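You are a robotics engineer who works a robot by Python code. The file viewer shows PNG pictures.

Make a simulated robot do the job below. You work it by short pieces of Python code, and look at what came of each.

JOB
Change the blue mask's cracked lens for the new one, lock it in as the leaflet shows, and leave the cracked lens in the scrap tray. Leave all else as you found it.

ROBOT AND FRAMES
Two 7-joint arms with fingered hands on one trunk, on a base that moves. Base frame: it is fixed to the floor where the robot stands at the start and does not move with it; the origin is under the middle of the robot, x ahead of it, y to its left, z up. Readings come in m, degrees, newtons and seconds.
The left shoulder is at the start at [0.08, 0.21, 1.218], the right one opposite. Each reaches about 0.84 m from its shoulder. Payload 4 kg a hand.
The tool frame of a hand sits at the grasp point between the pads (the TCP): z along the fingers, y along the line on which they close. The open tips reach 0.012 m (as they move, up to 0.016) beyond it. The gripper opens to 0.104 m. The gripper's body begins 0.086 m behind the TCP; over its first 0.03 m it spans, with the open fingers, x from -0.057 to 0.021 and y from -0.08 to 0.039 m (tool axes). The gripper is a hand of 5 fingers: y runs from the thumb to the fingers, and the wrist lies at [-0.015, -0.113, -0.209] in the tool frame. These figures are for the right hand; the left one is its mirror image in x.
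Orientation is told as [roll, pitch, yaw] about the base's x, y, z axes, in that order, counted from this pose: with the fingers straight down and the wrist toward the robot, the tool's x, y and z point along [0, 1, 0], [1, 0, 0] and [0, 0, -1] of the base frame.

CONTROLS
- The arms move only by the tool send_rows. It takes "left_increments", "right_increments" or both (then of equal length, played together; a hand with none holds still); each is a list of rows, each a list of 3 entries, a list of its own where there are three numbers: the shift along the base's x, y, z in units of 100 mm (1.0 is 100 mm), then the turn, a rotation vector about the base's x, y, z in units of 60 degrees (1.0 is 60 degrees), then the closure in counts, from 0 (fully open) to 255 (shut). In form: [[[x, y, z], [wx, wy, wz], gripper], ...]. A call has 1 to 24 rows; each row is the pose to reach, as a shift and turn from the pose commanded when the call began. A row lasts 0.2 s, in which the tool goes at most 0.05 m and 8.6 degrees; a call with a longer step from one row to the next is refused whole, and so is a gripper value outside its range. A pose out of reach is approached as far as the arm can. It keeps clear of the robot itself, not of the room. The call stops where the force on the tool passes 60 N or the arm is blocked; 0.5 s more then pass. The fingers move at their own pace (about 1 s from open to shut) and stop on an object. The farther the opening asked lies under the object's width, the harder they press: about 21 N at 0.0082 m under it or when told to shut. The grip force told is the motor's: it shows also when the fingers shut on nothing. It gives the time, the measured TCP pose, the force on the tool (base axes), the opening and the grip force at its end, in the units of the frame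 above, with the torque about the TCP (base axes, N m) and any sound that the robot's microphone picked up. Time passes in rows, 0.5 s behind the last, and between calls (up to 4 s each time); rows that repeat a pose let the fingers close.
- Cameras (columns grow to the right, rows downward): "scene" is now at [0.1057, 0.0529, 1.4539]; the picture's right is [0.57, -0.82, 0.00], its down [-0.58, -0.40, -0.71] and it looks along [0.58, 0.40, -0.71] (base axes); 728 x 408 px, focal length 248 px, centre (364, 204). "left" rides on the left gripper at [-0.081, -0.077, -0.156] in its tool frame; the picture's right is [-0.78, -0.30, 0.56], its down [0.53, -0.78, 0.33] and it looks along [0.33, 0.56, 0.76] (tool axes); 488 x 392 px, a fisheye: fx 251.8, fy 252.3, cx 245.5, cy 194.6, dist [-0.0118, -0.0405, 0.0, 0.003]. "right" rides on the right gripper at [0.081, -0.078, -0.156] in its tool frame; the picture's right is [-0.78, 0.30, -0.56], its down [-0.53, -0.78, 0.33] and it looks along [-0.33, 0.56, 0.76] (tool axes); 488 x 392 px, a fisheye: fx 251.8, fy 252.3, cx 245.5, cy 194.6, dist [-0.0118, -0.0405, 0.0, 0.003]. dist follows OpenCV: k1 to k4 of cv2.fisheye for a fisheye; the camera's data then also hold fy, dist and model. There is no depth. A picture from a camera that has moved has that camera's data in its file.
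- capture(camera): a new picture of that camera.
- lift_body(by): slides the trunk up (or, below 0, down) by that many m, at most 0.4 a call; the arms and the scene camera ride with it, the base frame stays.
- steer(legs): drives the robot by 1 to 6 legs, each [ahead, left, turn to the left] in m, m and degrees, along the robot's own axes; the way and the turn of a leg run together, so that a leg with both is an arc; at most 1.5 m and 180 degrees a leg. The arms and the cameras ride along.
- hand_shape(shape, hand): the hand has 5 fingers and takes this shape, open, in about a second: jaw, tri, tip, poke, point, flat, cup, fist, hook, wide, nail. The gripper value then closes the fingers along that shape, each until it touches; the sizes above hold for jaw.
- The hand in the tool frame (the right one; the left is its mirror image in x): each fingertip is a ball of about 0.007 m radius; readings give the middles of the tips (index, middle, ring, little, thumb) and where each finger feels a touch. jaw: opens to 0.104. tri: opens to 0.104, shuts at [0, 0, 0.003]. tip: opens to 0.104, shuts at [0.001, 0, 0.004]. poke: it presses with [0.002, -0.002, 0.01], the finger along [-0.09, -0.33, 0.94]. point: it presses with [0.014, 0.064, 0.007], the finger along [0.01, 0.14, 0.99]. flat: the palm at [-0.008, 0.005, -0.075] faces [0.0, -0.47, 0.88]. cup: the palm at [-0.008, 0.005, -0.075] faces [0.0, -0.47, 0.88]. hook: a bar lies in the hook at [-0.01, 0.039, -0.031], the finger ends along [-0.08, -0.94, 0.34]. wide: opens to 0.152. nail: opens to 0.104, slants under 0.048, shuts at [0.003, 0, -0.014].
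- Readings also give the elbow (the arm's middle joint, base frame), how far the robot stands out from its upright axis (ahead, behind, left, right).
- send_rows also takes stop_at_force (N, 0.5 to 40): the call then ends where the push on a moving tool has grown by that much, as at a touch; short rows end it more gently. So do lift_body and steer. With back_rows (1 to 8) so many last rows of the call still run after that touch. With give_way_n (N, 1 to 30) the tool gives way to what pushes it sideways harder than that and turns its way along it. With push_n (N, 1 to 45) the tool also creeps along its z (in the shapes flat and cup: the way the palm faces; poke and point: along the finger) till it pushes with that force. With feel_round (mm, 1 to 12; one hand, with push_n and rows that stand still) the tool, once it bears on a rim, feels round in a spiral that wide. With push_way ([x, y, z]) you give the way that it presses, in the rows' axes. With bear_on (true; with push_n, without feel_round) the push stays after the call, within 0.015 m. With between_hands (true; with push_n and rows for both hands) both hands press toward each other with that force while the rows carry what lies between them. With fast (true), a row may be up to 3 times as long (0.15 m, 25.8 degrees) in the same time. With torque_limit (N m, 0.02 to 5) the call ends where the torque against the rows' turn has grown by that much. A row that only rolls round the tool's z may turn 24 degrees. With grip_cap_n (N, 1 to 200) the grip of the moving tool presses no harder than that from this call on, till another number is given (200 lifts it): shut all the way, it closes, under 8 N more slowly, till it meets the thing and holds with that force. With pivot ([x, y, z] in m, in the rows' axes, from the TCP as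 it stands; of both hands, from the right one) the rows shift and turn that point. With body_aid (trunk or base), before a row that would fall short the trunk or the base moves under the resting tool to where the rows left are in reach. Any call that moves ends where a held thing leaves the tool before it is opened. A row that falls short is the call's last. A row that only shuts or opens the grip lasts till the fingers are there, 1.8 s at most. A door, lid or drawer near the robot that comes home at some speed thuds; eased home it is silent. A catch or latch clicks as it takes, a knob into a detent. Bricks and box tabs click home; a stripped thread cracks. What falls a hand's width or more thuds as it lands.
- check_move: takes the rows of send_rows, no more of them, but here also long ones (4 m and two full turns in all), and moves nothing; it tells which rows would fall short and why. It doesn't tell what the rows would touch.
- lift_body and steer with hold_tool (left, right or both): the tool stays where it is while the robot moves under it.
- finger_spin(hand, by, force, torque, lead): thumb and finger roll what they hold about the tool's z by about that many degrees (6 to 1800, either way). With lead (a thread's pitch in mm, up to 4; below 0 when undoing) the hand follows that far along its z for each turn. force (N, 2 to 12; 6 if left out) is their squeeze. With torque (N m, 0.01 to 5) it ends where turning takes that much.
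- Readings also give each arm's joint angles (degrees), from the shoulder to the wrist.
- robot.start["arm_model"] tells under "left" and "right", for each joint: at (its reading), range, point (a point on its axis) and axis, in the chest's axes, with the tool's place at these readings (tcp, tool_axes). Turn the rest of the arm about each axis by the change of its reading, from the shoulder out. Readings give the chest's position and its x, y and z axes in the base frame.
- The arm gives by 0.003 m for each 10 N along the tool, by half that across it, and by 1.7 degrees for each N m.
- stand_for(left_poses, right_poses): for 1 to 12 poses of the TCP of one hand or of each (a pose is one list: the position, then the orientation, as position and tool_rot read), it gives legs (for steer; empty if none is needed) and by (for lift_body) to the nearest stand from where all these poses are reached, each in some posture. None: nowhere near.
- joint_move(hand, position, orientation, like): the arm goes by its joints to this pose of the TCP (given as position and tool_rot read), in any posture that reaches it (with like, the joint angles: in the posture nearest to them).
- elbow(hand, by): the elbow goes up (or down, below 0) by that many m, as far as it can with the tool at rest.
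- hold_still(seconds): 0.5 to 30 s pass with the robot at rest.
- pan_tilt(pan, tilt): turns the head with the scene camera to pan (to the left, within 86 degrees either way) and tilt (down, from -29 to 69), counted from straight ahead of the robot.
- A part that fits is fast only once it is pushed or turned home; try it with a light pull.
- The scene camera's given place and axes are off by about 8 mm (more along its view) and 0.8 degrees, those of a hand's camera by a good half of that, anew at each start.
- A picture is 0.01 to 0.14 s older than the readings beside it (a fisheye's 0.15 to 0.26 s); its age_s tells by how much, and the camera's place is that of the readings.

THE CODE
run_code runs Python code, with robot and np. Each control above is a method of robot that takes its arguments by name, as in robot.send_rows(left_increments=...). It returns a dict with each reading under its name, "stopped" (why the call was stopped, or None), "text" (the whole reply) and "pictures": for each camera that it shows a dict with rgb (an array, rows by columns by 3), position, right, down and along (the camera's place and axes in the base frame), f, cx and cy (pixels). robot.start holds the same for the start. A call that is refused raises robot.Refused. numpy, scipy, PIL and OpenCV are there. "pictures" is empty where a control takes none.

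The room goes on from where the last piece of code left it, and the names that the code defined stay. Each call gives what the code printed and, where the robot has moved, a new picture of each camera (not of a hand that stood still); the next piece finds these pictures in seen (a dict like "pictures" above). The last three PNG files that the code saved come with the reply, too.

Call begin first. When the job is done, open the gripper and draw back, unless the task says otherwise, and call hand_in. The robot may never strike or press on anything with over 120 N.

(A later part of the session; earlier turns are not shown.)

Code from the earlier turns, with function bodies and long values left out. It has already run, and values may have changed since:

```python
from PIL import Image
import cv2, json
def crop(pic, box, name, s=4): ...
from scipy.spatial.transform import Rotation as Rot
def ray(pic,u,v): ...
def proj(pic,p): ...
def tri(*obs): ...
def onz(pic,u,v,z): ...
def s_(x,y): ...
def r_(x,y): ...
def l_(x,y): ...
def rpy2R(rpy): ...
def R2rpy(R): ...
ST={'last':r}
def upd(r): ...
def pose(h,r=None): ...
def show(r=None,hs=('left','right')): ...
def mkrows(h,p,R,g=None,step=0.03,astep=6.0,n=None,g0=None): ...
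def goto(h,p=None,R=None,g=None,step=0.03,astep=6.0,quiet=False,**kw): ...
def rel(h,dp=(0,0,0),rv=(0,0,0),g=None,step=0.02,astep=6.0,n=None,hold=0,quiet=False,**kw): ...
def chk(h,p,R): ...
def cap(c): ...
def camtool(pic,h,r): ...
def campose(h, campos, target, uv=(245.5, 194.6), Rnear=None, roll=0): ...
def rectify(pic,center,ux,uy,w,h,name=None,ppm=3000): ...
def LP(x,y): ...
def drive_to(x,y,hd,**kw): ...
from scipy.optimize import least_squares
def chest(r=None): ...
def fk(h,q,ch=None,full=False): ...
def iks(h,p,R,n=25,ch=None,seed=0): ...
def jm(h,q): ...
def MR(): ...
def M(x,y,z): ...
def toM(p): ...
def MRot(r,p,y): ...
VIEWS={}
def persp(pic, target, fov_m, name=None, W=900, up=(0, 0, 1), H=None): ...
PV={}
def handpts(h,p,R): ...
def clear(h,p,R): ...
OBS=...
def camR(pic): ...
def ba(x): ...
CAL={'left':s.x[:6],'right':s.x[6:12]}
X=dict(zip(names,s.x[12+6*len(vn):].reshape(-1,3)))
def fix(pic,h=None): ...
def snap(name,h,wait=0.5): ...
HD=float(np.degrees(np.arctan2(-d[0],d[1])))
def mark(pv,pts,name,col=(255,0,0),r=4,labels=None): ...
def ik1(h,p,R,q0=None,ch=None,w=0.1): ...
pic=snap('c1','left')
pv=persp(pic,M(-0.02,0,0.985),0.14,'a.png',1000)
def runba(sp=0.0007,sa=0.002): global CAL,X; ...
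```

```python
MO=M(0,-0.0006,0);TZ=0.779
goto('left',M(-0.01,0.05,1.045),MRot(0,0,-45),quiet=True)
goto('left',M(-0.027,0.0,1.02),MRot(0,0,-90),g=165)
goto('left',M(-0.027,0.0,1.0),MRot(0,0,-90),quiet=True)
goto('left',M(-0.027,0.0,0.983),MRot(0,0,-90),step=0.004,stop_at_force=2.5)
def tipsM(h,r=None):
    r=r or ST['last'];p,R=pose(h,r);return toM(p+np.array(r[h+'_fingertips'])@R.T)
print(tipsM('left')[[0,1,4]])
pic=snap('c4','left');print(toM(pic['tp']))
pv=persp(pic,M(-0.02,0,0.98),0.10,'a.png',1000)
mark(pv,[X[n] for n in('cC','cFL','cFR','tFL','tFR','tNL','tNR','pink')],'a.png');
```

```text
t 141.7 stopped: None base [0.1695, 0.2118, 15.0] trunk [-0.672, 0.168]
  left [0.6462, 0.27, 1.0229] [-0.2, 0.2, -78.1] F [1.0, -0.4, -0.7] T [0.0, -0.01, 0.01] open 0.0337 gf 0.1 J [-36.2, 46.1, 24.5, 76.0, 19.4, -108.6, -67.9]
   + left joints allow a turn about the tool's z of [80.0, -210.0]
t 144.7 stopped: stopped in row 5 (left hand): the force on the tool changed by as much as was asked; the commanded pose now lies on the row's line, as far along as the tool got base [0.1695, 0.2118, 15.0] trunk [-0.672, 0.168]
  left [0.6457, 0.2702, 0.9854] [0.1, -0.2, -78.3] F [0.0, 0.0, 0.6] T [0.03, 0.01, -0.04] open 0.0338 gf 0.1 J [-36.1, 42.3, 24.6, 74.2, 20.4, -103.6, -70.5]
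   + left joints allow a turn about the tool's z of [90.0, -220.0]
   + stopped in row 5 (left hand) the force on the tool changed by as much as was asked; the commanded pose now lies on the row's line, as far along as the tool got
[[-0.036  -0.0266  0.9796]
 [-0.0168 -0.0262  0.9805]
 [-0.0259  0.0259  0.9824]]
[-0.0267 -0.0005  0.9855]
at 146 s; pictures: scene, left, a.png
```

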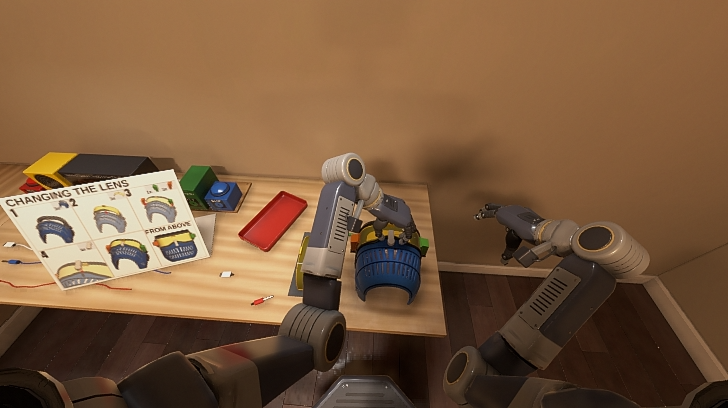

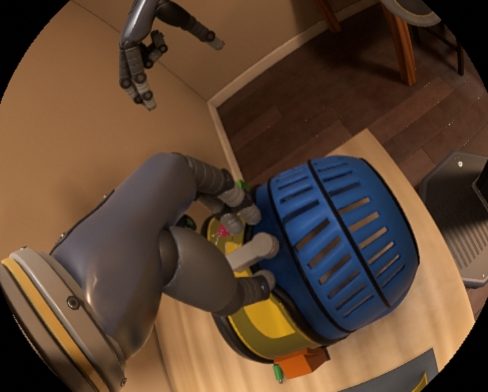

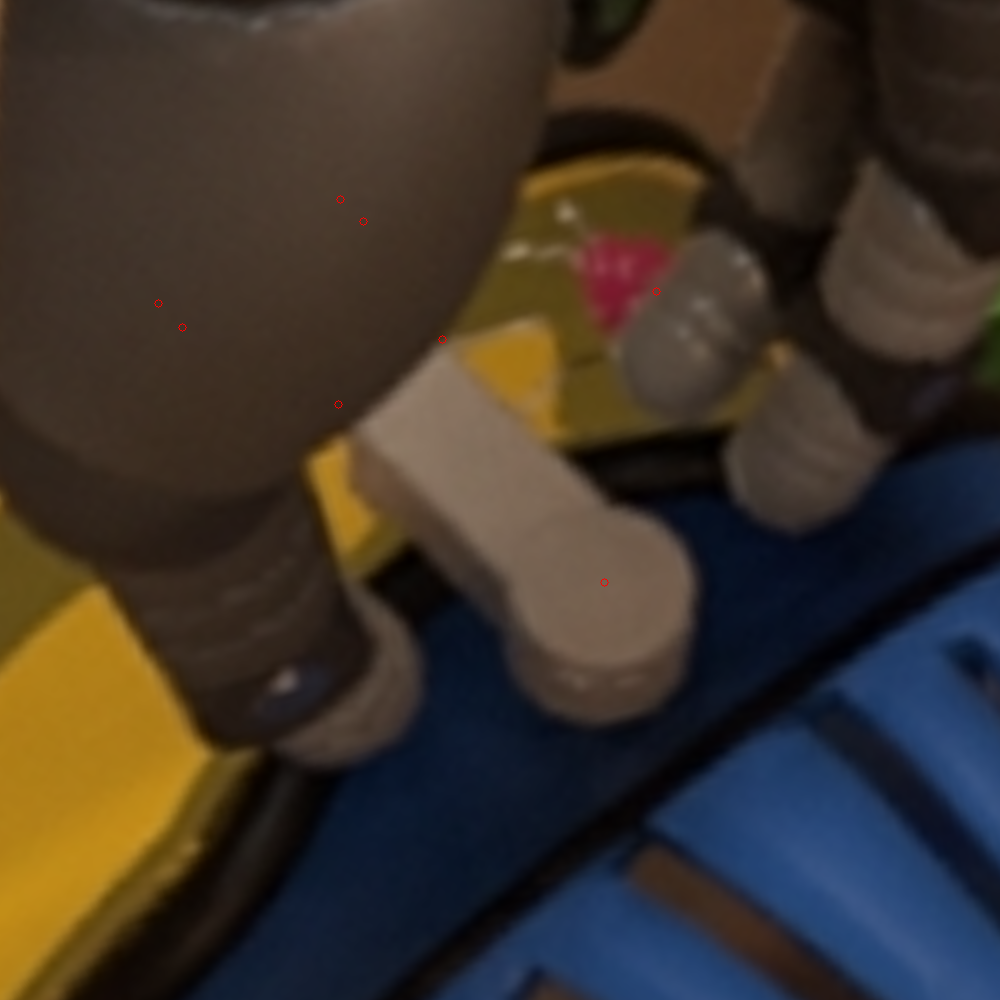

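```python
r=rel('left',(0,0,-0.003),step=0.001,hold=3,stop_at_force=4);print(tipsM('left')[[0,1,4]])
print(r['text'])
```

```text
t 149.8 stopped: stopped in row 4 (left hand): the force on the tool changed by as much as was asked; the commanded pose now lies on the row's line, as far along as the tool got base [0.1695, 0.2118, 15.0] trunk [-0.672, 0.168]
  left [0.6453, 0.2701, 0.9852] [0.1, -0.2, -78.3] F [0.7, 0.1, 0.7] T [0.0, -0.03, -0.01] open 0.0338 gf 0.0 J [-36.1, 42.2, 24.5, 74.3, 20.5, -103.6, -70.5]
   + left_touch [None, None, None, None, [-0.0014, -0.0298, 0.0123]]
   + left joints allow a turn about the tool's z of [100.0, -220.0]
   + stopped in row 4 (left hand) the force on the tool changed by as much as was asked; the commanded pose now lies on the row's line, as far along as the tool got
[[-0.0364 -0.0266  0.9794]
 [-0.0172 -0.0262  0.9803]
 [-0.0263  0.0259  0.9822]]
clock: 149.8
left_position: [0.6453, 0.2701, 0.9852]
left_tool_rot: [0.1, -0.2, -78.3]
left_force: [0.7, 0.1, 0.7]
left_torque: [0.0, -0.03, -0.01]
left_opening: 0.0338
left_gripper_force: 0.0
left_shape: tri
left_fingertips: [[-0.0095, 0.0261, 0.0059], [0.0097, 0.0257, 0.005], [0.0252, -0.0066, -0.0548], [0.0359, -0.0084, -0.0625], [0.0006, -0.0264, 0.0029]]
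left_touch: [-, -, -, -, [-0.0014, -0.0298, 0.0123]]
left_joint angles: [-36.1, 42.2, 24.5, 74.3, 20.5, -103.6, -70.5]
left_elbow: [0.3634, 0.3575, 1.0657]
right_position: [0.6912, 0.0346, 1.021]
right_tool_rot: [0.1, -10.0, 31.3]
right_force: [0.5, -0.4, 0.1]
right_torque: [-0.01, 0.0, -0.01]
right_opening: 0.0968
right_gripper_force: 0.1
right_shape: tri
right_fingertips: [[0.0083, 0.0589, 0.0028], [-0.0088, 0.0593, 0.0042], [-0.0251, -0.0076, -0.0558], [-0.0368, -0.0084, -0.0618], [0.0006, -0.0596, 0.001]]
right_joint angles: [-3.1, 19.2, 40.8, 114.0, 25.2, -98.4, -45.1]
right_elbow: [0.3766, 0.0666, 1.0079]
left joints allow a turn about the tool's z of: [100.0, -220.0]
trunk travel left (down, up): [-0.672, 0.168]
robot x, y, heading: [0.1695, 0.2118, 15.0]
stands out: [0.542, 0.27, 0.299, 0.414]
chest position: [0.174, 0.2098, 1.2971]
chest axes: [[0.9664, 0.2569, -0.0023], [-0.2569, 0.9664, 0.0008], [0.0025, -0.0002, 1.0]]
head pan, tilt: [0.0, 50.1]
stopped in row 4 (left hand): the force on the tool changed by as much as was asked; the commanded pose now lies on the row's line, as far along as the tool got
at 150 s; pictures: scene
```

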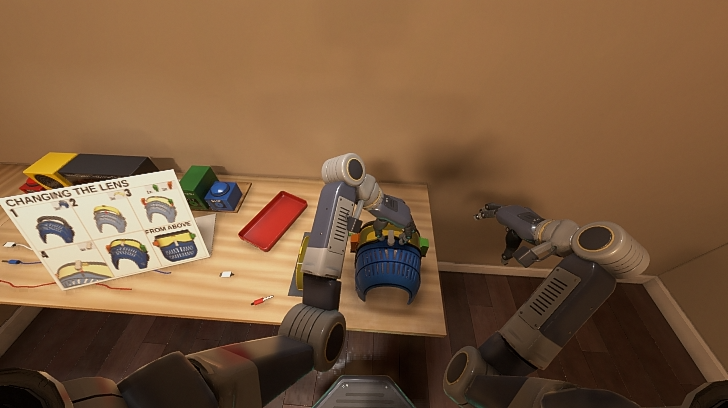

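```python
def touches(h,r=None):
    r=r or ST['last'];p,R=pose(h,r);t=r.get(h+'_touch')
    if not t: return None
    return {n:(x,toM(p+R@np.array(x)).tolist()) for n,x in zip('IMRLT',t) if x is not None}
_show=show
def show(r=None,hs=('left','right')):
    r=r or ST['last']
    print('t',r['clock'],'stopped:',r['stopped'] and r['stopped'][:110])
    for h in hs:
        rot=list(r[h+'_tool_rot']);rot[2]=round(rot[2]-HD,1)
        print(' ',h,'M',toM(r[h+'_position']),rot,'F',(np.array(r[h+'_force'])@MR()).round(1),'T',(np.array(r[h+'_torque'])@MR()).round(2),'open',r[h+'_opening'],'gf',r[h+'_gripper_force'],'J',np.round(r[h+'_joint angles']).astype(int).tolist())
        t=touches(h,r)
        if t: print('    touch',t)
    known=set(robot.start.keys())
    for k in r:
        if k not in known and not k.endswith('_touch') and 'joints allow' not in k and not k.startswith('stopped in'): print('   +',k,r[k])
rel('left',(0,0,0.022),step=0.008)
rel('left',g=245)
goto('left',M(-0.026,-0.006,1.003),MRot(0,0,-90));print(tipsM('left')[[0,1,4]])
r=rel('left',(0,0,-0.016),step=0.001,stop_at_force=3);print(tipsM('left')[[0,1,4]])
r=rel('left',(0,0,-0.0005),hold=3)
r=rel('left',(0,0,0.008))
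```

```text
t 153.2 stopped: None
  left M [-0.0261 -0.0017  1.0074] [0.1, -0.2, -90.0] F [ 0.   1.2 -0.6] T [0.02 0.01 0.02] open 0.0344 gf 0.1 J [-36, 44, 24, 76, 20, -106, -69]
t 155.0 stopped: None
  left M [-0.0262 -0.0019  1.0075] [0.1, -0.2, -90.0] F [0.1 0.2 0. ] T [-0.01 -0.04 -0.03] open 0.0035 gf 0.0 J [-36, 44, 24, 76, 20, -106, -69]
   + left_mean force [0.22, 0.24, -0.02]
   + right_mean force [-0.24, -0.04, 0.1]
t 156.0 stopped: None
  left M [-0.0264 -0.0065  1.0022] [0.1, -0.2, -90.0] F [-0.1 -1.3  0.2] T [-0.02  0.02 -0.01] open 0.0035 gf 0.0 J [-36, 44, 24, 75, 20, -105, -69]
[[-0.0349 -0.0155  0.9986]
 [-0.0176 -0.0153  0.9975]
 [-0.0265  0.0045  0.9988]]
t 158.2 stopped: stopped in row 7 (left hand): the force on the tool changed by as much as was asked; the commanded pose now li
  left M [-0.0251 -0.0053  0.9997] [0.1, -0.2, -90.0] F [-0.1 -0.1 -0.4] T [-0.03 -0.   -0.01] open 0.0035 gf 0.0 J [-36, 44, 24, 75, 20, -105, -69]
[[-0.0336 -0.0144  0.9961]
 [-0.0163 -0.0142  0.995 ]
 [-0.0252  0.0056  0.9963]]
t 159.4 stopped: None
  left M [-0.0252 -0.0051  0.9992] [0.1, -0.2, -90.0] F [-1.   0.5  0.6] T [ 0.04  0.01 -0.02] open 0.0031 gf 0.0 J [-36, 44, 24, 74, 20, -105, -69]
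    touch {'T': ([0.0031, -0.0135, 0.0121], [-0.0221, 0.0083, 0.9871])}
   + left_mean force [0.3, -0.01, 0.76]
   + right_mean force [0.11, 0.1, 0.0]
t 160.4 stopped: None
  left M [-0.0266 -0.0056  1.0065] [0.1, -0.2, -90.0] F [ 0.7  0.6 -0.3] T [-0.03 -0.    0.03] open 0.0031 gf 0.0 J [-36, 44, 24, 75, 20, -106, -68]
at 161 s; pictures: scene, left
```

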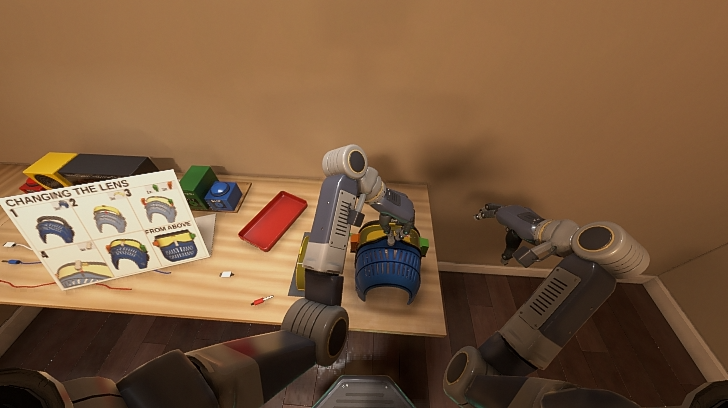

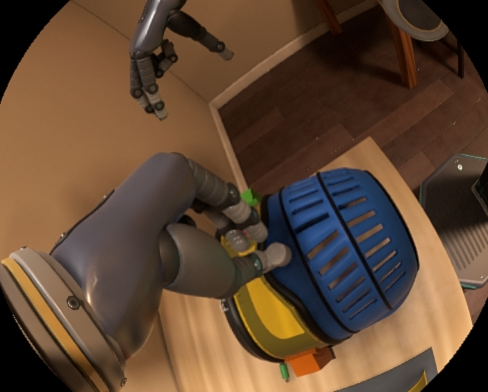

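```python
for cp,uv,Rn in [(M(-0.24,-0.05,1.07),(130,130),MRot(0,-45,0)),(M(-0.22,-0.10,1.06),(120,130),MRot(0,-40,20)),(M(-0.25,-0.03,1.06),(150,150),MRot(20,-55,0))]:
    p,R=campose('right',cp,M(-0.03,0,0.98),uv,Rn);rp=R2rpy(R);rp[2]-=HD
    print(toM(p),rp.round(0),clear('right',p,R),ik1('right',p,R));print(toM(handpts('right',p,R))[[0,3,4,11,14]].round(3).tolist())
```

```text
[-0.0851 -0.1292  0.9857] [ -2. -34.   3.] mask 0.005 minz 0.951 ('err 0.00 margin 20', [-7.0, -33.0, -0.0, 127.0, -20.0, -25.0, 19.0], [0.14, -0.04, 1.06])
[[-0.035, -0.12, 1.016], [-0.134, -0.132, 0.951], [-0.08, -0.129, 0.977], [-0.232, -0.033, 1.056], [-0.323, -0.152, 1.055]]
[-0.0463 -0.1426  0.9867] [ -3. -37.  17.] mask 0.017 minz 0.949 ('err 0.00 margin 27', [-0.0, -23.0, 12.0, 120.0, 48.0, -31.0, -47.0], [0.17, -0.01, 1.03])
[[-0.001, -0.123, 1.02], [-0.091, -0.156, 0.949], [-0.04, -0.141, 0.979], [-0.215, -0.082, 1.046], [-0.277, -0.218, 1.041]]
[-0.0931 -0.1016  0.9728] [  9. -37.  -5.] mask 0.000 minz 0.935 ('err 0.00 margin 24', [-13.0, -36.0, -3.0, 123.0, -52.0, -20.0, 60.0], [0.13, -0.06, 1.06])
[[-0.044, -0.099, 1.007], [-0.14, -0.098, 0.935], [-0.087, -0.101, 0.965], [-0.241, -0.012, 1.049], [-0.335, -0.126, 1.025]]
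at 161 s; pictures: none, as the robot has not moved
```

```python
goto('right',M(-0.046,-0.155,1.0),MRot(-3,-37,17),g=200)
rel('left',g=175)
goto('left',M(-0.034,0.0,1.0),MRot(0,0,-90))
pr=snap('r6','right');pv=persp(pr,M(-0.03,0,0.99),0.14,'a.png',1100)
p,R=pose('left');tp=p+np.array(ST['last']['left_fingertips'])@R.T
im=mark(pv,[X[n] for n in('cC','cFL','cFR','tFL','tFR','tNL','tNR','pink')],'a.png')
pv['rgb']=im;mark(pv,tp[[0,1,4]],'a.png',(0,255,0),r=55);
```

```text
t 164.9 stopped: None
  right M [-0.0487 -0.1531  0.9994] [-3.4, -37.1, 17.3] F [-0.4  0.6 -0.9] T [-0.05  0.   -0.01] open 0.022 gf 0.1 J [-15, -24, 26, 122, 46, -31, -40]
t 165.9 stopped: None
  left M [-0.0267 -0.0052  1.0067] [0.1, -0.2, -90.0] F [-0.4 -0.3 -1.3] T [-0.   -0.05  0.  ] open 0.0303 gf 0.1 J [-36, 44, 24, 75, 20, -106, -68]
   + left_mean force [0.25, -0.01, 0.31]
   + right_mean force [0.02, -0.06, -0.33]
t 166.6 stopped: None
  left M [-0.0327 -0.0015  1.0005] [0.0, 0.3, -90.0] F [ 0.4 -0.2 -0.3] T [ 0.02 -0.    0.  ] open 0.0303 gf 0.0 J [-36, 43, 24, 77, 20, -106, -68]
at 167 s; pictures: scene, right, left, a.png
```

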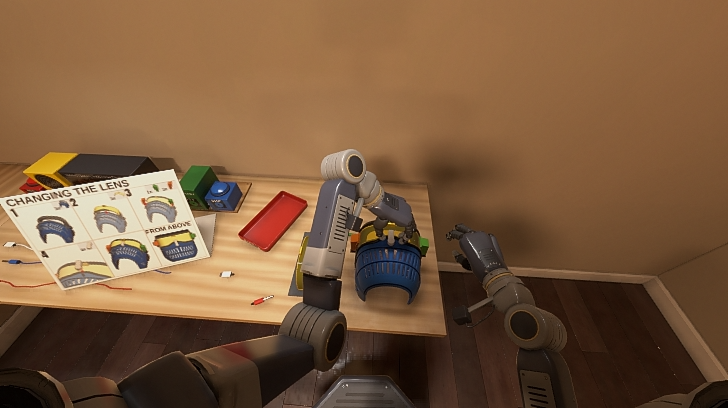

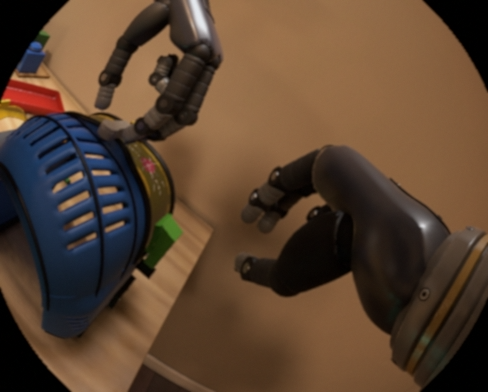

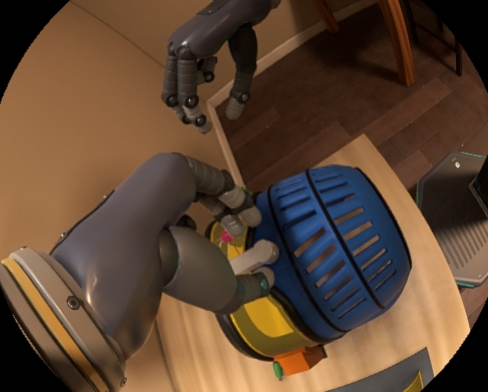

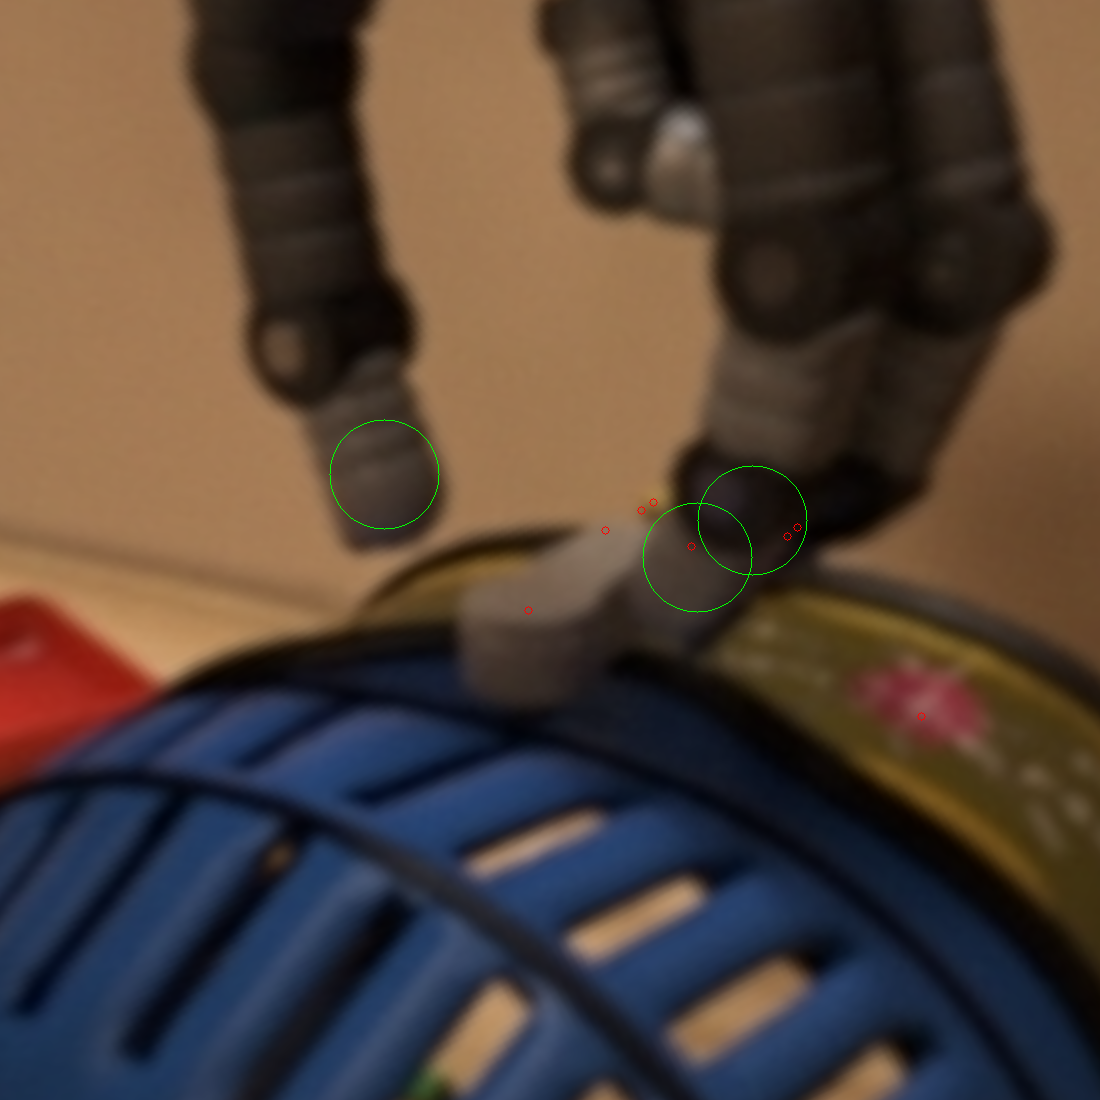

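```python
PV['r6']=persp(VIEWS['r6'],M(-0.03,0,0.99),0.14,None,1100);OBS['r6']=dict(cC=(533,593),pink=(920,702))
ZC={'cC':0.987}
def runba(sp=0.0007,sa=0.002):
    global X,CAL
    names=sorted({k for o in OBS.values() for k in o});vn=list(OBS)
    X0=np.array([X[n] if n in X else tri(*[(PV[v],*OBS[v][n]) for v in vn if n in OBS[v]])[0] for n in names])
    DIRS={v:{n:np.linalg.solve(camR(PV[v]['src']),ray(PV[v],*uv)[1]) for n,uv in OBS[v].items()} for v in vn}
    def ba(x):
        cal={'left':x[:6],'right':x[6:12]};dv=x[12:12+6*len(vn)].reshape(-1,6);XX=x[12+6*len(vn):].reshape(-1,3)
        res=[x[[0,1,2,6,7,8]]/0.005,x[[3,4,5,9,10,11]]/0.008,dv[:,:3].ravel()/sp,dv[:,3:].ravel()/sa,np.array([(XX[names.index(n),2]-z)/0.0006 for n,z in ZC.items()])]
        for i,v in enumerate(vn):
            pic=VIEWS[v]['raw'];c=cal[VIEWS[v]['h']];Rc=camR(pic)
            pos=pic['position']+Rc@c[:3]+dv[i,:3];R=Rot.from_rotvec(dv[i,3:]).as_matrix()@Rc@Rot.from_rotvec(c[3:]).as_matrix()
            idx=[names.index(n) for n in DIRS[v]];D=np.array(list(DIRS[v].values()))
            q=(XX[idx]-pos)@R;q/=np.linalg.norm(q,axis=1)[:,None]
            res.append(((q-D/np.linalg.norm(D,axis=1)[:,None])/0.002).ravel())
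        return np.concatenate(res)
    x0=np.r_[CAL['left'],CAL['right'],np.zeros(6*len(vn)),X0.ravel()]
    s=least_squares(ba,x0,loss='soft_l1',x_scale=0.001)
    cov=np.linalg.inv(s.jac.T@s.jac)
    CAL={'left':s.x[:6],'right':s.x[6:12]}
    print('rms',np.sqrt(np.mean(s.fun**2)),'cal',(s.x[:12]*1000).round(1),(np.sqrt(np.diag(cov))[:12]*1000).round(1))
    X=dict(zip(names,s.x[12+6*len(vn):].reshape(-1,3)))
    for k in list(VIEWS):
        if 'raw' in VIEWS[k]: VIEWS[k]=fix(VIEWS[k]['raw'])
    for n in names: print(n,toM(X[n]))
runba()
```

```text
rms 0.5929566092026721 cal [-5.  -4.5  3.6  0.8  7.  -4.8 -5.9  1.8 -0.5 -4.5 -1.3  7.9] [0.8 0.7 1.  2.3 2.3 2.3 1.  1.  1.2 3.2 2.6 2.7]
bT [0.2812 0.1889 0.7846]
cC [-0.0356 -0.0002  0.9868]
cFL [-0.0022  0.0065  0.9863]
cFR [-0.002  -0.007   0.9862]
fLN [-0.0947  0.0906  0.7803]
fRN [-0.0939 -0.0907  0.7809]
gBF [ 0.0129 -0.1111  0.8828]
gBN [-0.0133 -0.1114  0.8834]
gIN [-0.0132 -0.0903  0.9349]
gOF [ 0.0129 -0.11    0.93  ]
gON [-0.0127 -0.1102  0.9297]
gPF [ 0.0175 -0.0854  0.9326]
gPN [-0.0168 -0.0854  0.932 ]
oBF [0.0125 0.1122 0.8837]
oBN [-0.0134  0.1108  0.883 ]
oIF [0.0132 0.0896 0.9348]
oIN [-0.0124  0.0895  0.9347]
oOF [0.0126 0.1101 0.9291]
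oON [-0.0131  0.1098  0.9299]
oPF [0.0174 0.086  0.9332]
oPN [-0.0167  0.0847  0.9314]
pB [0.1014 0.0985 0.7845]
pT [0.105  0.1422 0.7855]
pink [ 0.0004 -0.0408  0.9668]
sL1 [0.0098 0.1024 0.8026]
sL2 [-0.0121  0.1016  0.8015]
sR1 [ 0.0099 -0.1017  0.8026]
sR2 [-0.0126 -0.1011  0.8017]
tFL [0.0239 0.0119 0.9823]
tFR [ 0.0237 -0.0125  0.9824]
tNL [0.0195 0.0118 0.9824]
tNR [ 0.0197 -0.0126  0.9822]
yB [0.2053 0.235  0.7856]
yT [0.152  0.1979 0.7842]
at 167 s; pictures: none, as the robot has not moved
```

```python
TZ=0.7805
goto('left',M(-0.0345,0.0,0.995),MRot(0,0,-90),quiet=True)
r=goto('left',M(-0.0345,0.0,0.9845),MRot(0,0,-90),step=0.002,stop_at_force=3)
print(tipsM('left')[[0,1,4]])
pic=snap('tmp','left');pv=persp(pic,M(-0.03,0,0.98),0.10,None,800)
a=mark(pv,[X[n] for n in('cC','cFL','cFR','tFL','tFR','tNL','tNR','pink')],'a.png')
pr=snap('tmp2','right',0);pv=persp(pr,M(-0.03,0,0.985),0.10,None,800)
b=mark(pv,[X[n] for n in('cC','cFL','cFR','tFL','tFR','tNL','tNR','pink')],'a.png')
Image.fromarray(np.hstack([a,b])).save('a.png')
```

```text
t 169.4 stopped: stopped in row 6 (left hand): the force on the tool changed by as much as was asked; the commanded pose now li
  left M [-0.0345  0.0014  0.9868] [-0.1, -0.2, -90.0] F [ 0.4 -0.4 -0.4] T [ 0.02 -0.   -0.03] open 0.0304 gf 0.2 J [-36, 41, 24, 77, 21, -104, -70]
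[[-0.042  -0.023   0.9835]
 [-0.0253 -0.0225  0.983 ]
 [-0.0343  0.0255  0.9836]]
at 170 s; pictures: scene, left, a.png
```

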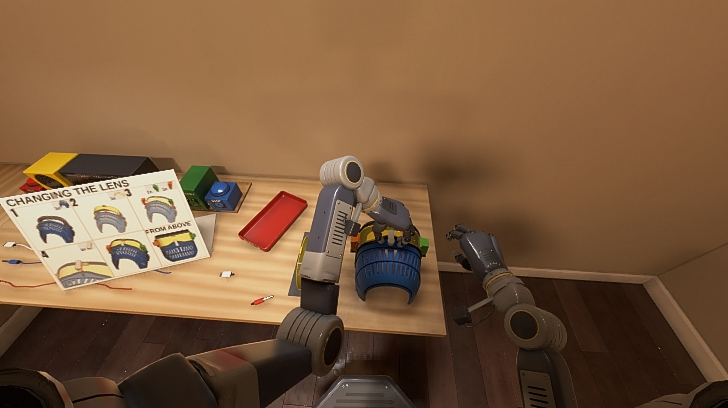

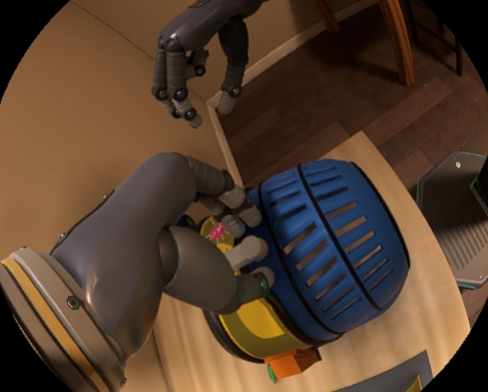

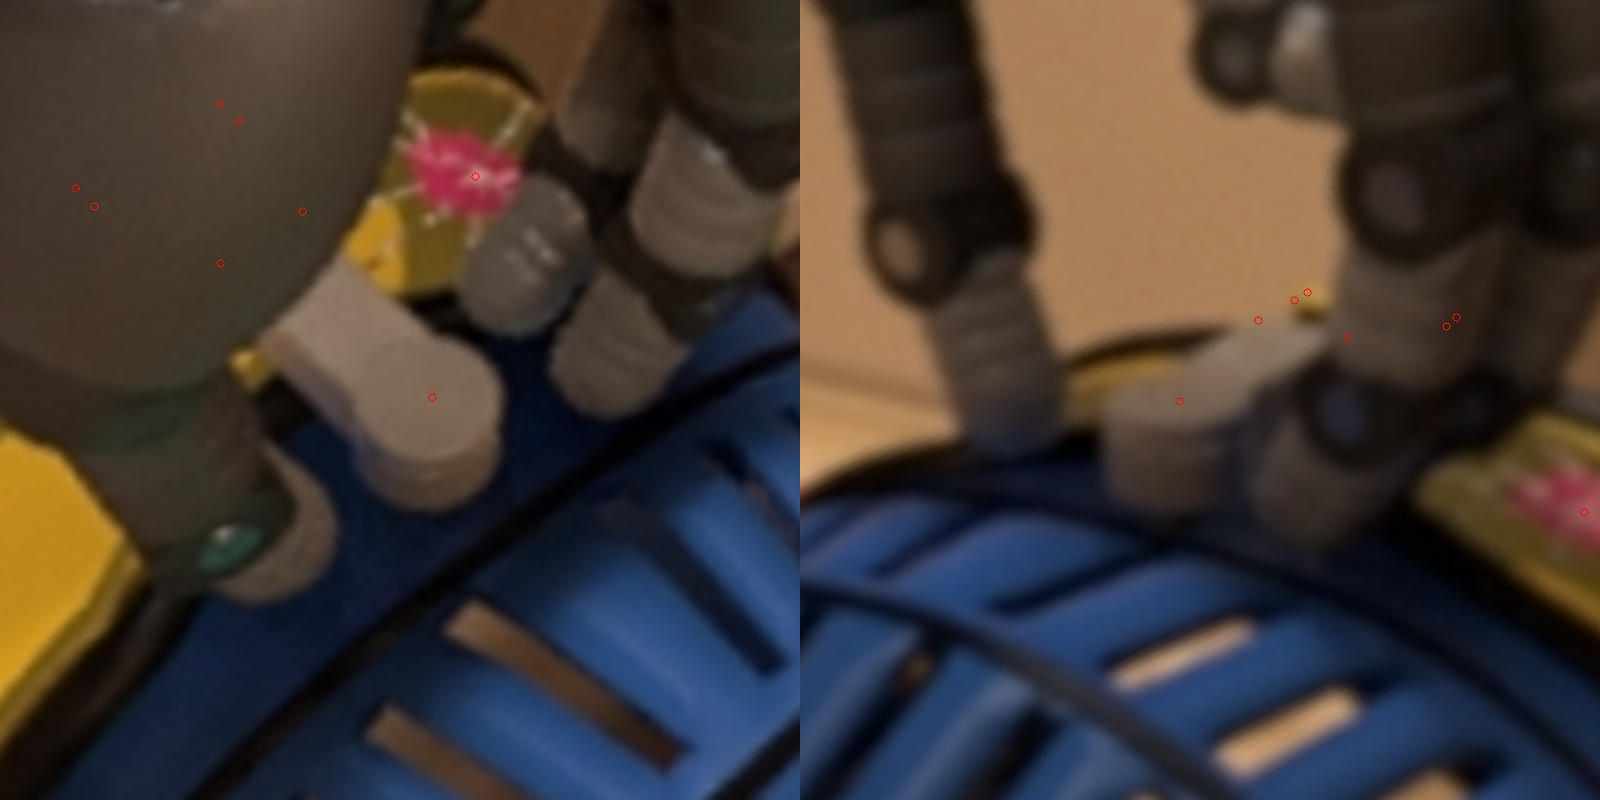

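```python
rel('left',(0,0,0.0007),quiet=True)
r=rel('left',g=255,hold=2,grip_cap_n=20);print(tipsM('left')[[0,1,4]])
def both(tg,fov=0.10,name='a.png',pts=None,W=800):
    ims=[]
    for h in('left','right'):
        pic=snap('tmp'+h,h,0.5 if h=='left' else 0);pv=persp(pic,tg,fov,None,W);PV['tmp'+h]=pv
        ims.append(mark(pv,pts if pts is not None else [],'/tmp/x.png'))
    Image.fromarray(np.hstack(ims)).save(name)
CP=[X[n] for n in('cC','cFL','cFR','tFL','tFR','tNL','tNR','pink')]
both(M(-0.03,0,0.985),pts=CP)
for i in range(3):
    r=rel('left',(0,0,0.001),hold=3)
both(M(-0.03,0,0.985),name='b.png',pts=CP)
```

```text
t 172.2 stopped: None
  left M [-0.0353  0.0007  0.9863] [-0.1, -0.2, -90.0] F [-1.4 -0.9  1.4] T [-0.01  0.04  0.04] open 0.01 gf 13.9 J [-36, 41, 24, 77, 21, -104, -70]
    touch {'I': ([-0.0077, 0.0082, 0.0063], [-0.043, -0.0075, 0.98]), 'M': ([0.0066, 0.008, 0.0042], [-0.0287, -0.0073, 0.9821]), 'T': ([0.0001, -0.0079, 0.0034], [-0.0352, 0.0086, 0.9829])}
   + left_mean force [-0.25, -0.71, 0.86]
   + right_mean force [-0.01, 0.02, -0.08]
[[-0.0445 -0.0094  0.9825]
 [-0.0272 -0.0118  0.9824]
 [-0.0361  0.0131  0.9839]]
t 173.7 stopped: None
  left M [-0.0352  0.0007  0.9864] [-0.1, -0.2, -90.0] F [-0.7 -0.7 -0.4] T [-0.01  0.    0.03] open 0.01 gf 14.0 J [-36, 41, 24, 77, 21, -105, -70]
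    touch {'I': ([-0.0071, 0.0077, 0.0051], [-0.0423, -0.007, 0.9813]), 'M': ([0.0072, 0.0079, 0.0043], [-0.028, -0.0072, 0.9821]), 'T': ([-0.0004, -0.0081, 0.0022], [-0.0356, 0.0088, 0.9842])}
   + left_mean force [-0.68, -0.79, 0.54]
   + right_mean force [0.15, 0.11, -0.45]
t 174.6 stopped: None
  left M [-0.0341  0.0009  0.9882] [-0.1, -0.1, -90.0] F [-0.2 -0.7 -1.2] T [-0.02 -0.02 -0.05] open 0.0099 gf 14.1 J [-36, 41, 24, 76, 21, -105, -70]
    touch {'I': ([-0.0075, 0.0069, 0.0041], [-0.0416, -0.006, 0.9841]), 'M': ([0.0074, 0.0082, 0.0036], [-0.0267, -0.0073, 0.9846]), 'T': ([0.0003, -0.0081, 0.0025], [-0.0338, 0.009, 0.9857])}
   + left_mean force [-0.37, -0.65, -1.53]
   + right_mean force [0.06, -0.01, -0.03]
t 175.5 stopped: None
  left M [-0.0337  0.0013  0.9885] [-0.1, -0.2, -90.0] F [ 0.6 -0.4 -3.2] T [-0.01  0.   -0.01] open 0.0095 gf 20.1 J [-36, 41, 24, 76, 21, -105, -70]
    touch {'I': ([-0.006, 0.0081, 0.0043], [-0.0397, -0.0068, 0.9842]), 'M': ([0.0075, 0.0078, 0.0038], [-0.0262, -0.0065, 0.9847]), 'T': ([-0.0012, -0.0081, 0.0021], [-0.0349, 0.0094, 0.9864])}
   + left_mean force [-0.33, -0.4, -2.64]
   + right_mean force [0.14, -0.09, 0.04]
at 176 s; pictures: scene, left, a.png, x.png, b.png
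```

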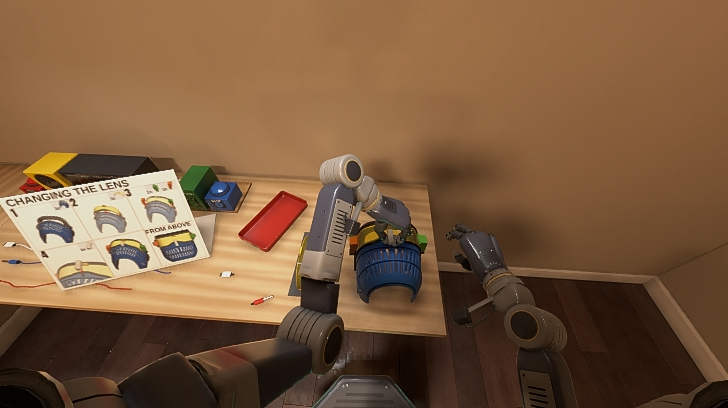

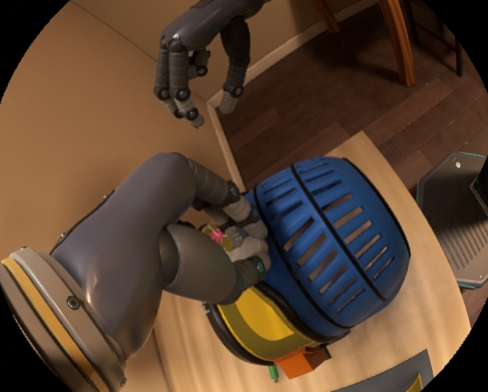

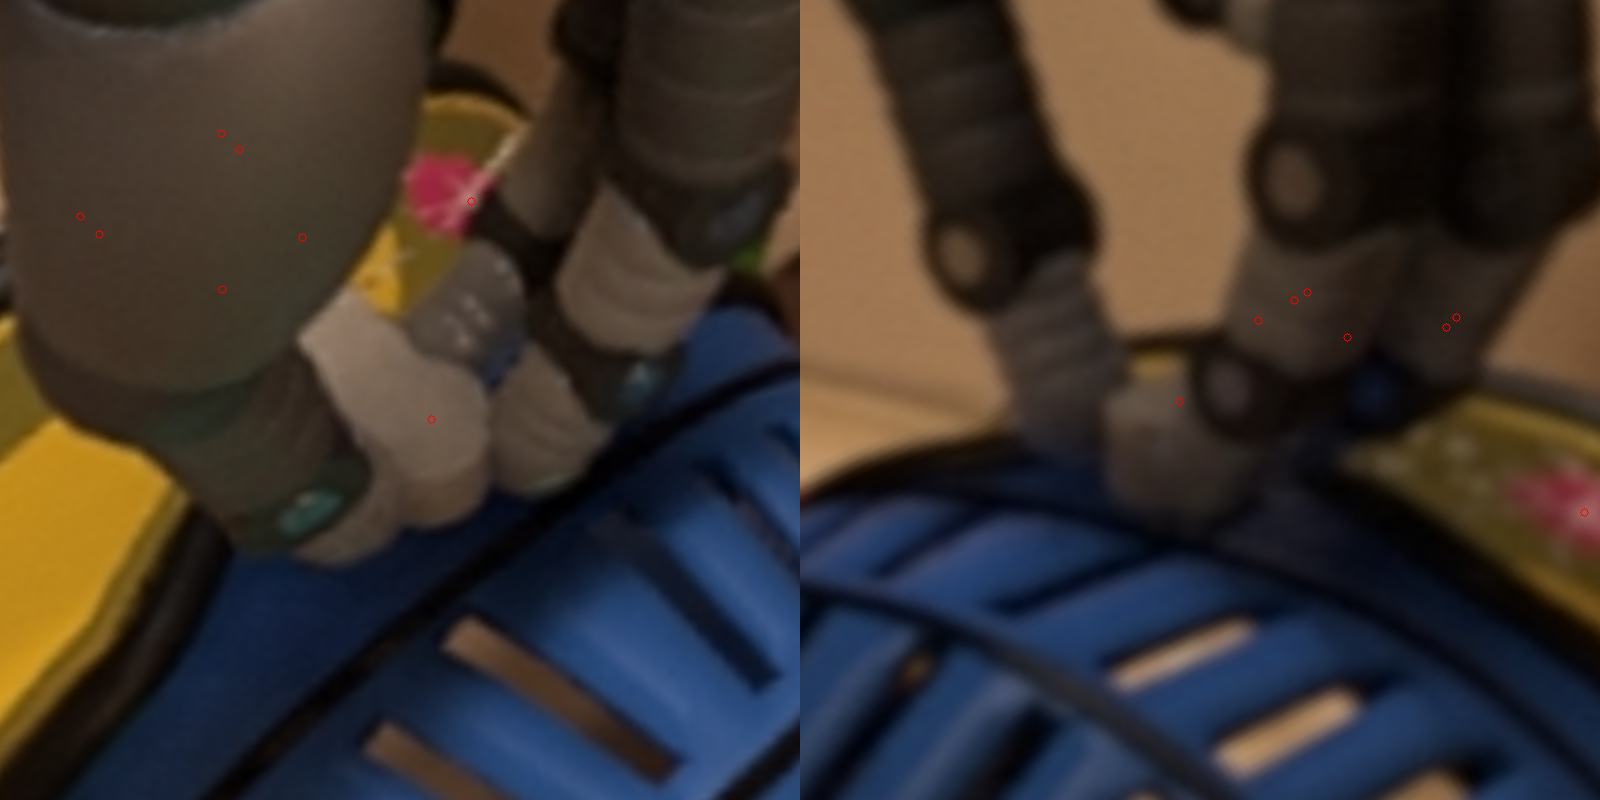

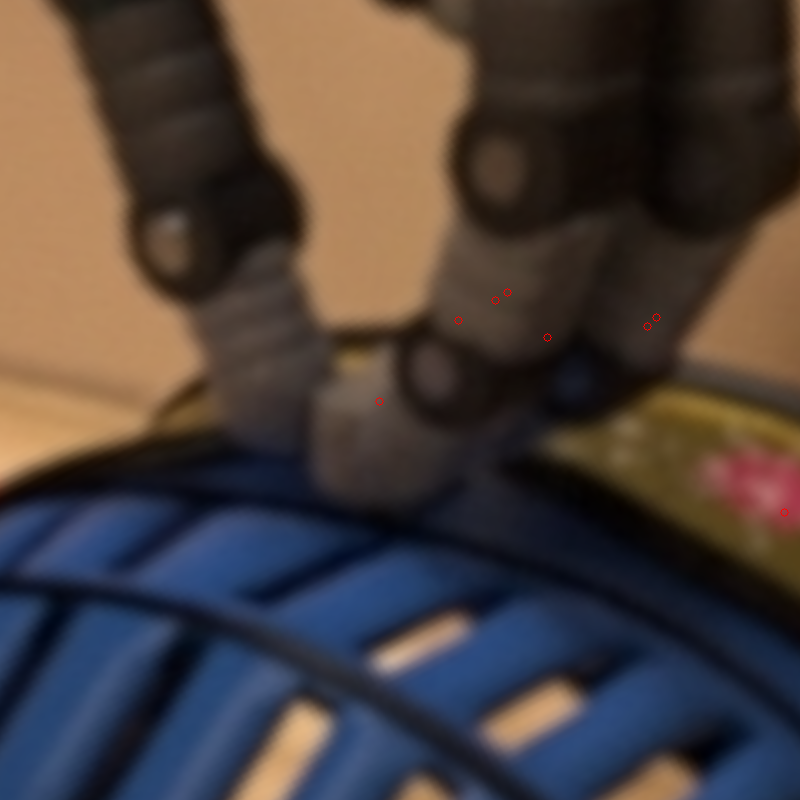

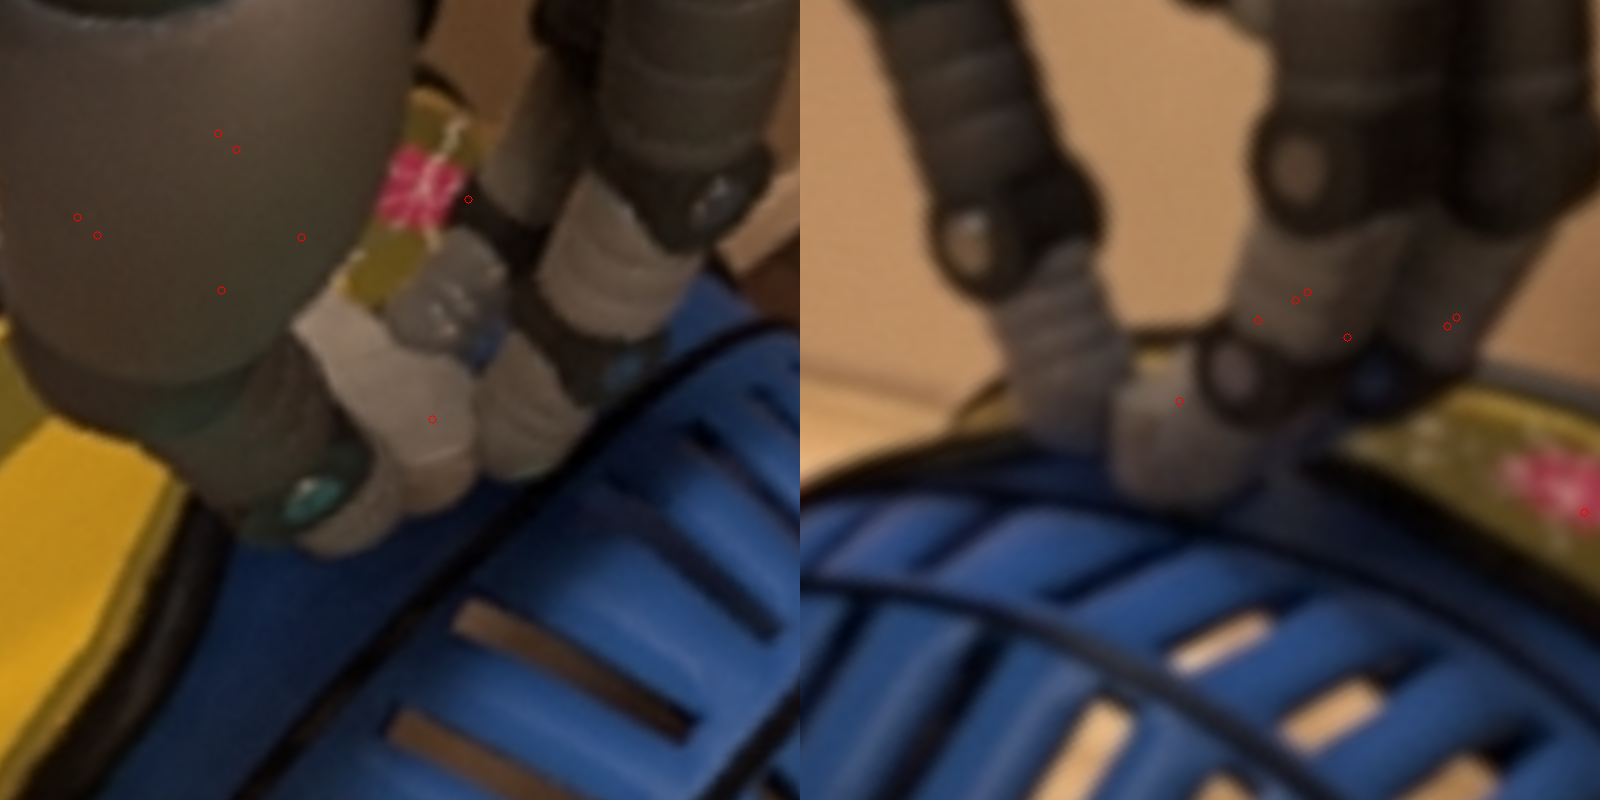

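```python
import os
def mark(pv,pts,name=None,col=(255,0,0),r=4,labels=None):
    im=np.ascontiguousarray(pv['rgb']).copy()
    for i,p in enumerate(pts):
        u,v=proj(pv,np.array(p,float));cv2.circle(im,(int(round(u)),int(round(v))),r,col,1 if r>3 else -1)
        if labels: cv2.putText(im,labels[i],(int(u)+5,int(v)-5),0,0.5,col,1)
    if name and not name.startswith('/tmp'): Image.fromarray(im).save(name)
    return im
r=rel('left',(0,0,-0.0025),hold=3)
XM={n:toM(p) for n,p in X.items()}
MASKPTS=[n for n in XM if n not in('bT','pB','pT','yB','yT')]
both(M(-0.03,0,0.93),0.30,pts=[X[n] for n in MASKPTS],W=900)
# slot ends for the shell's profile
for a,b in [((484,760),(452,722)),((490,912),(453,866))]:
    print(toM(tri((persp(VIEWS['L1'],PV['L1']['position']+PV['L1']['along']*PV['L1']['f']*0.32/1100,0.32,None,1100),*a),(persp(VIEWS['R1'],PV['R1']['position']+PV['R1']['along']*PV['R1']['f']*0.32/1100,0.32,None,1100),*b))[0]))
def pv2raw(pv,u,v):
    src=pv['src'];o,d=ray(pv,u,v);return proj(src,o+d)
def triv(*obs): return tri(*[(VIEWS[v],*pv2raw(PV[v],a,b)) for v,a,b in obs])
for obs in [(('L1',484,760),('R1',452,722),('c2',530,826)),(('L1',490,912),('R1',453,866),('c2',544,980)),(('L1',488,960),('R1',457,915),('c2',548,1022)),(('L1',484,1072),('R1',459,1025),('c2',558,1118))]:
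    p,e=triv(*obs);print(toM(p),e)
```

```text
t 177.3 stopped: None
  left M [-0.0343  0.0011  0.9881] [-0.1, -0.2, -90.0] F [-1.  -1.9  2. ] T [-0.04  0.05  0.03] open 0.0097 gf 14.1 J [-36, 41, 24, 76, 22, -105, -70]
    touch {'I': ([-0.0089, 0.0076, 0.0044], [-0.0432, -0.0065, 0.9837]), 'M': ([0.0083, 0.0066, 0.0038], [-0.026, -0.0055, 0.9843]), 'T': ([0.0005, -0.0072, 0.0024], [-0.0338, 0.0083, 0.9857])}
   + left_mean force [-1.38, -0.92, 0.98]
   + right_mean force [0.0, 0.29, -0.31]
[-0.0549  0.0129  0.9736]
[-0.0863  0.0112  0.977 ]
[-0.0547  0.012   0.9757] [0.0006, 0.0009, 0.0005]
[-0.0858  0.0082  0.9806] [0.0003, 0.0004, 0.0003]
[-0.0956  0.0077  0.9762] [0.0004, 0.0005, 0.0001]
[-0.1179  0.0066  0.9695] [0.0003, 0.0007, 0.0005]
at 178 s; pictures: scene, a.png
```

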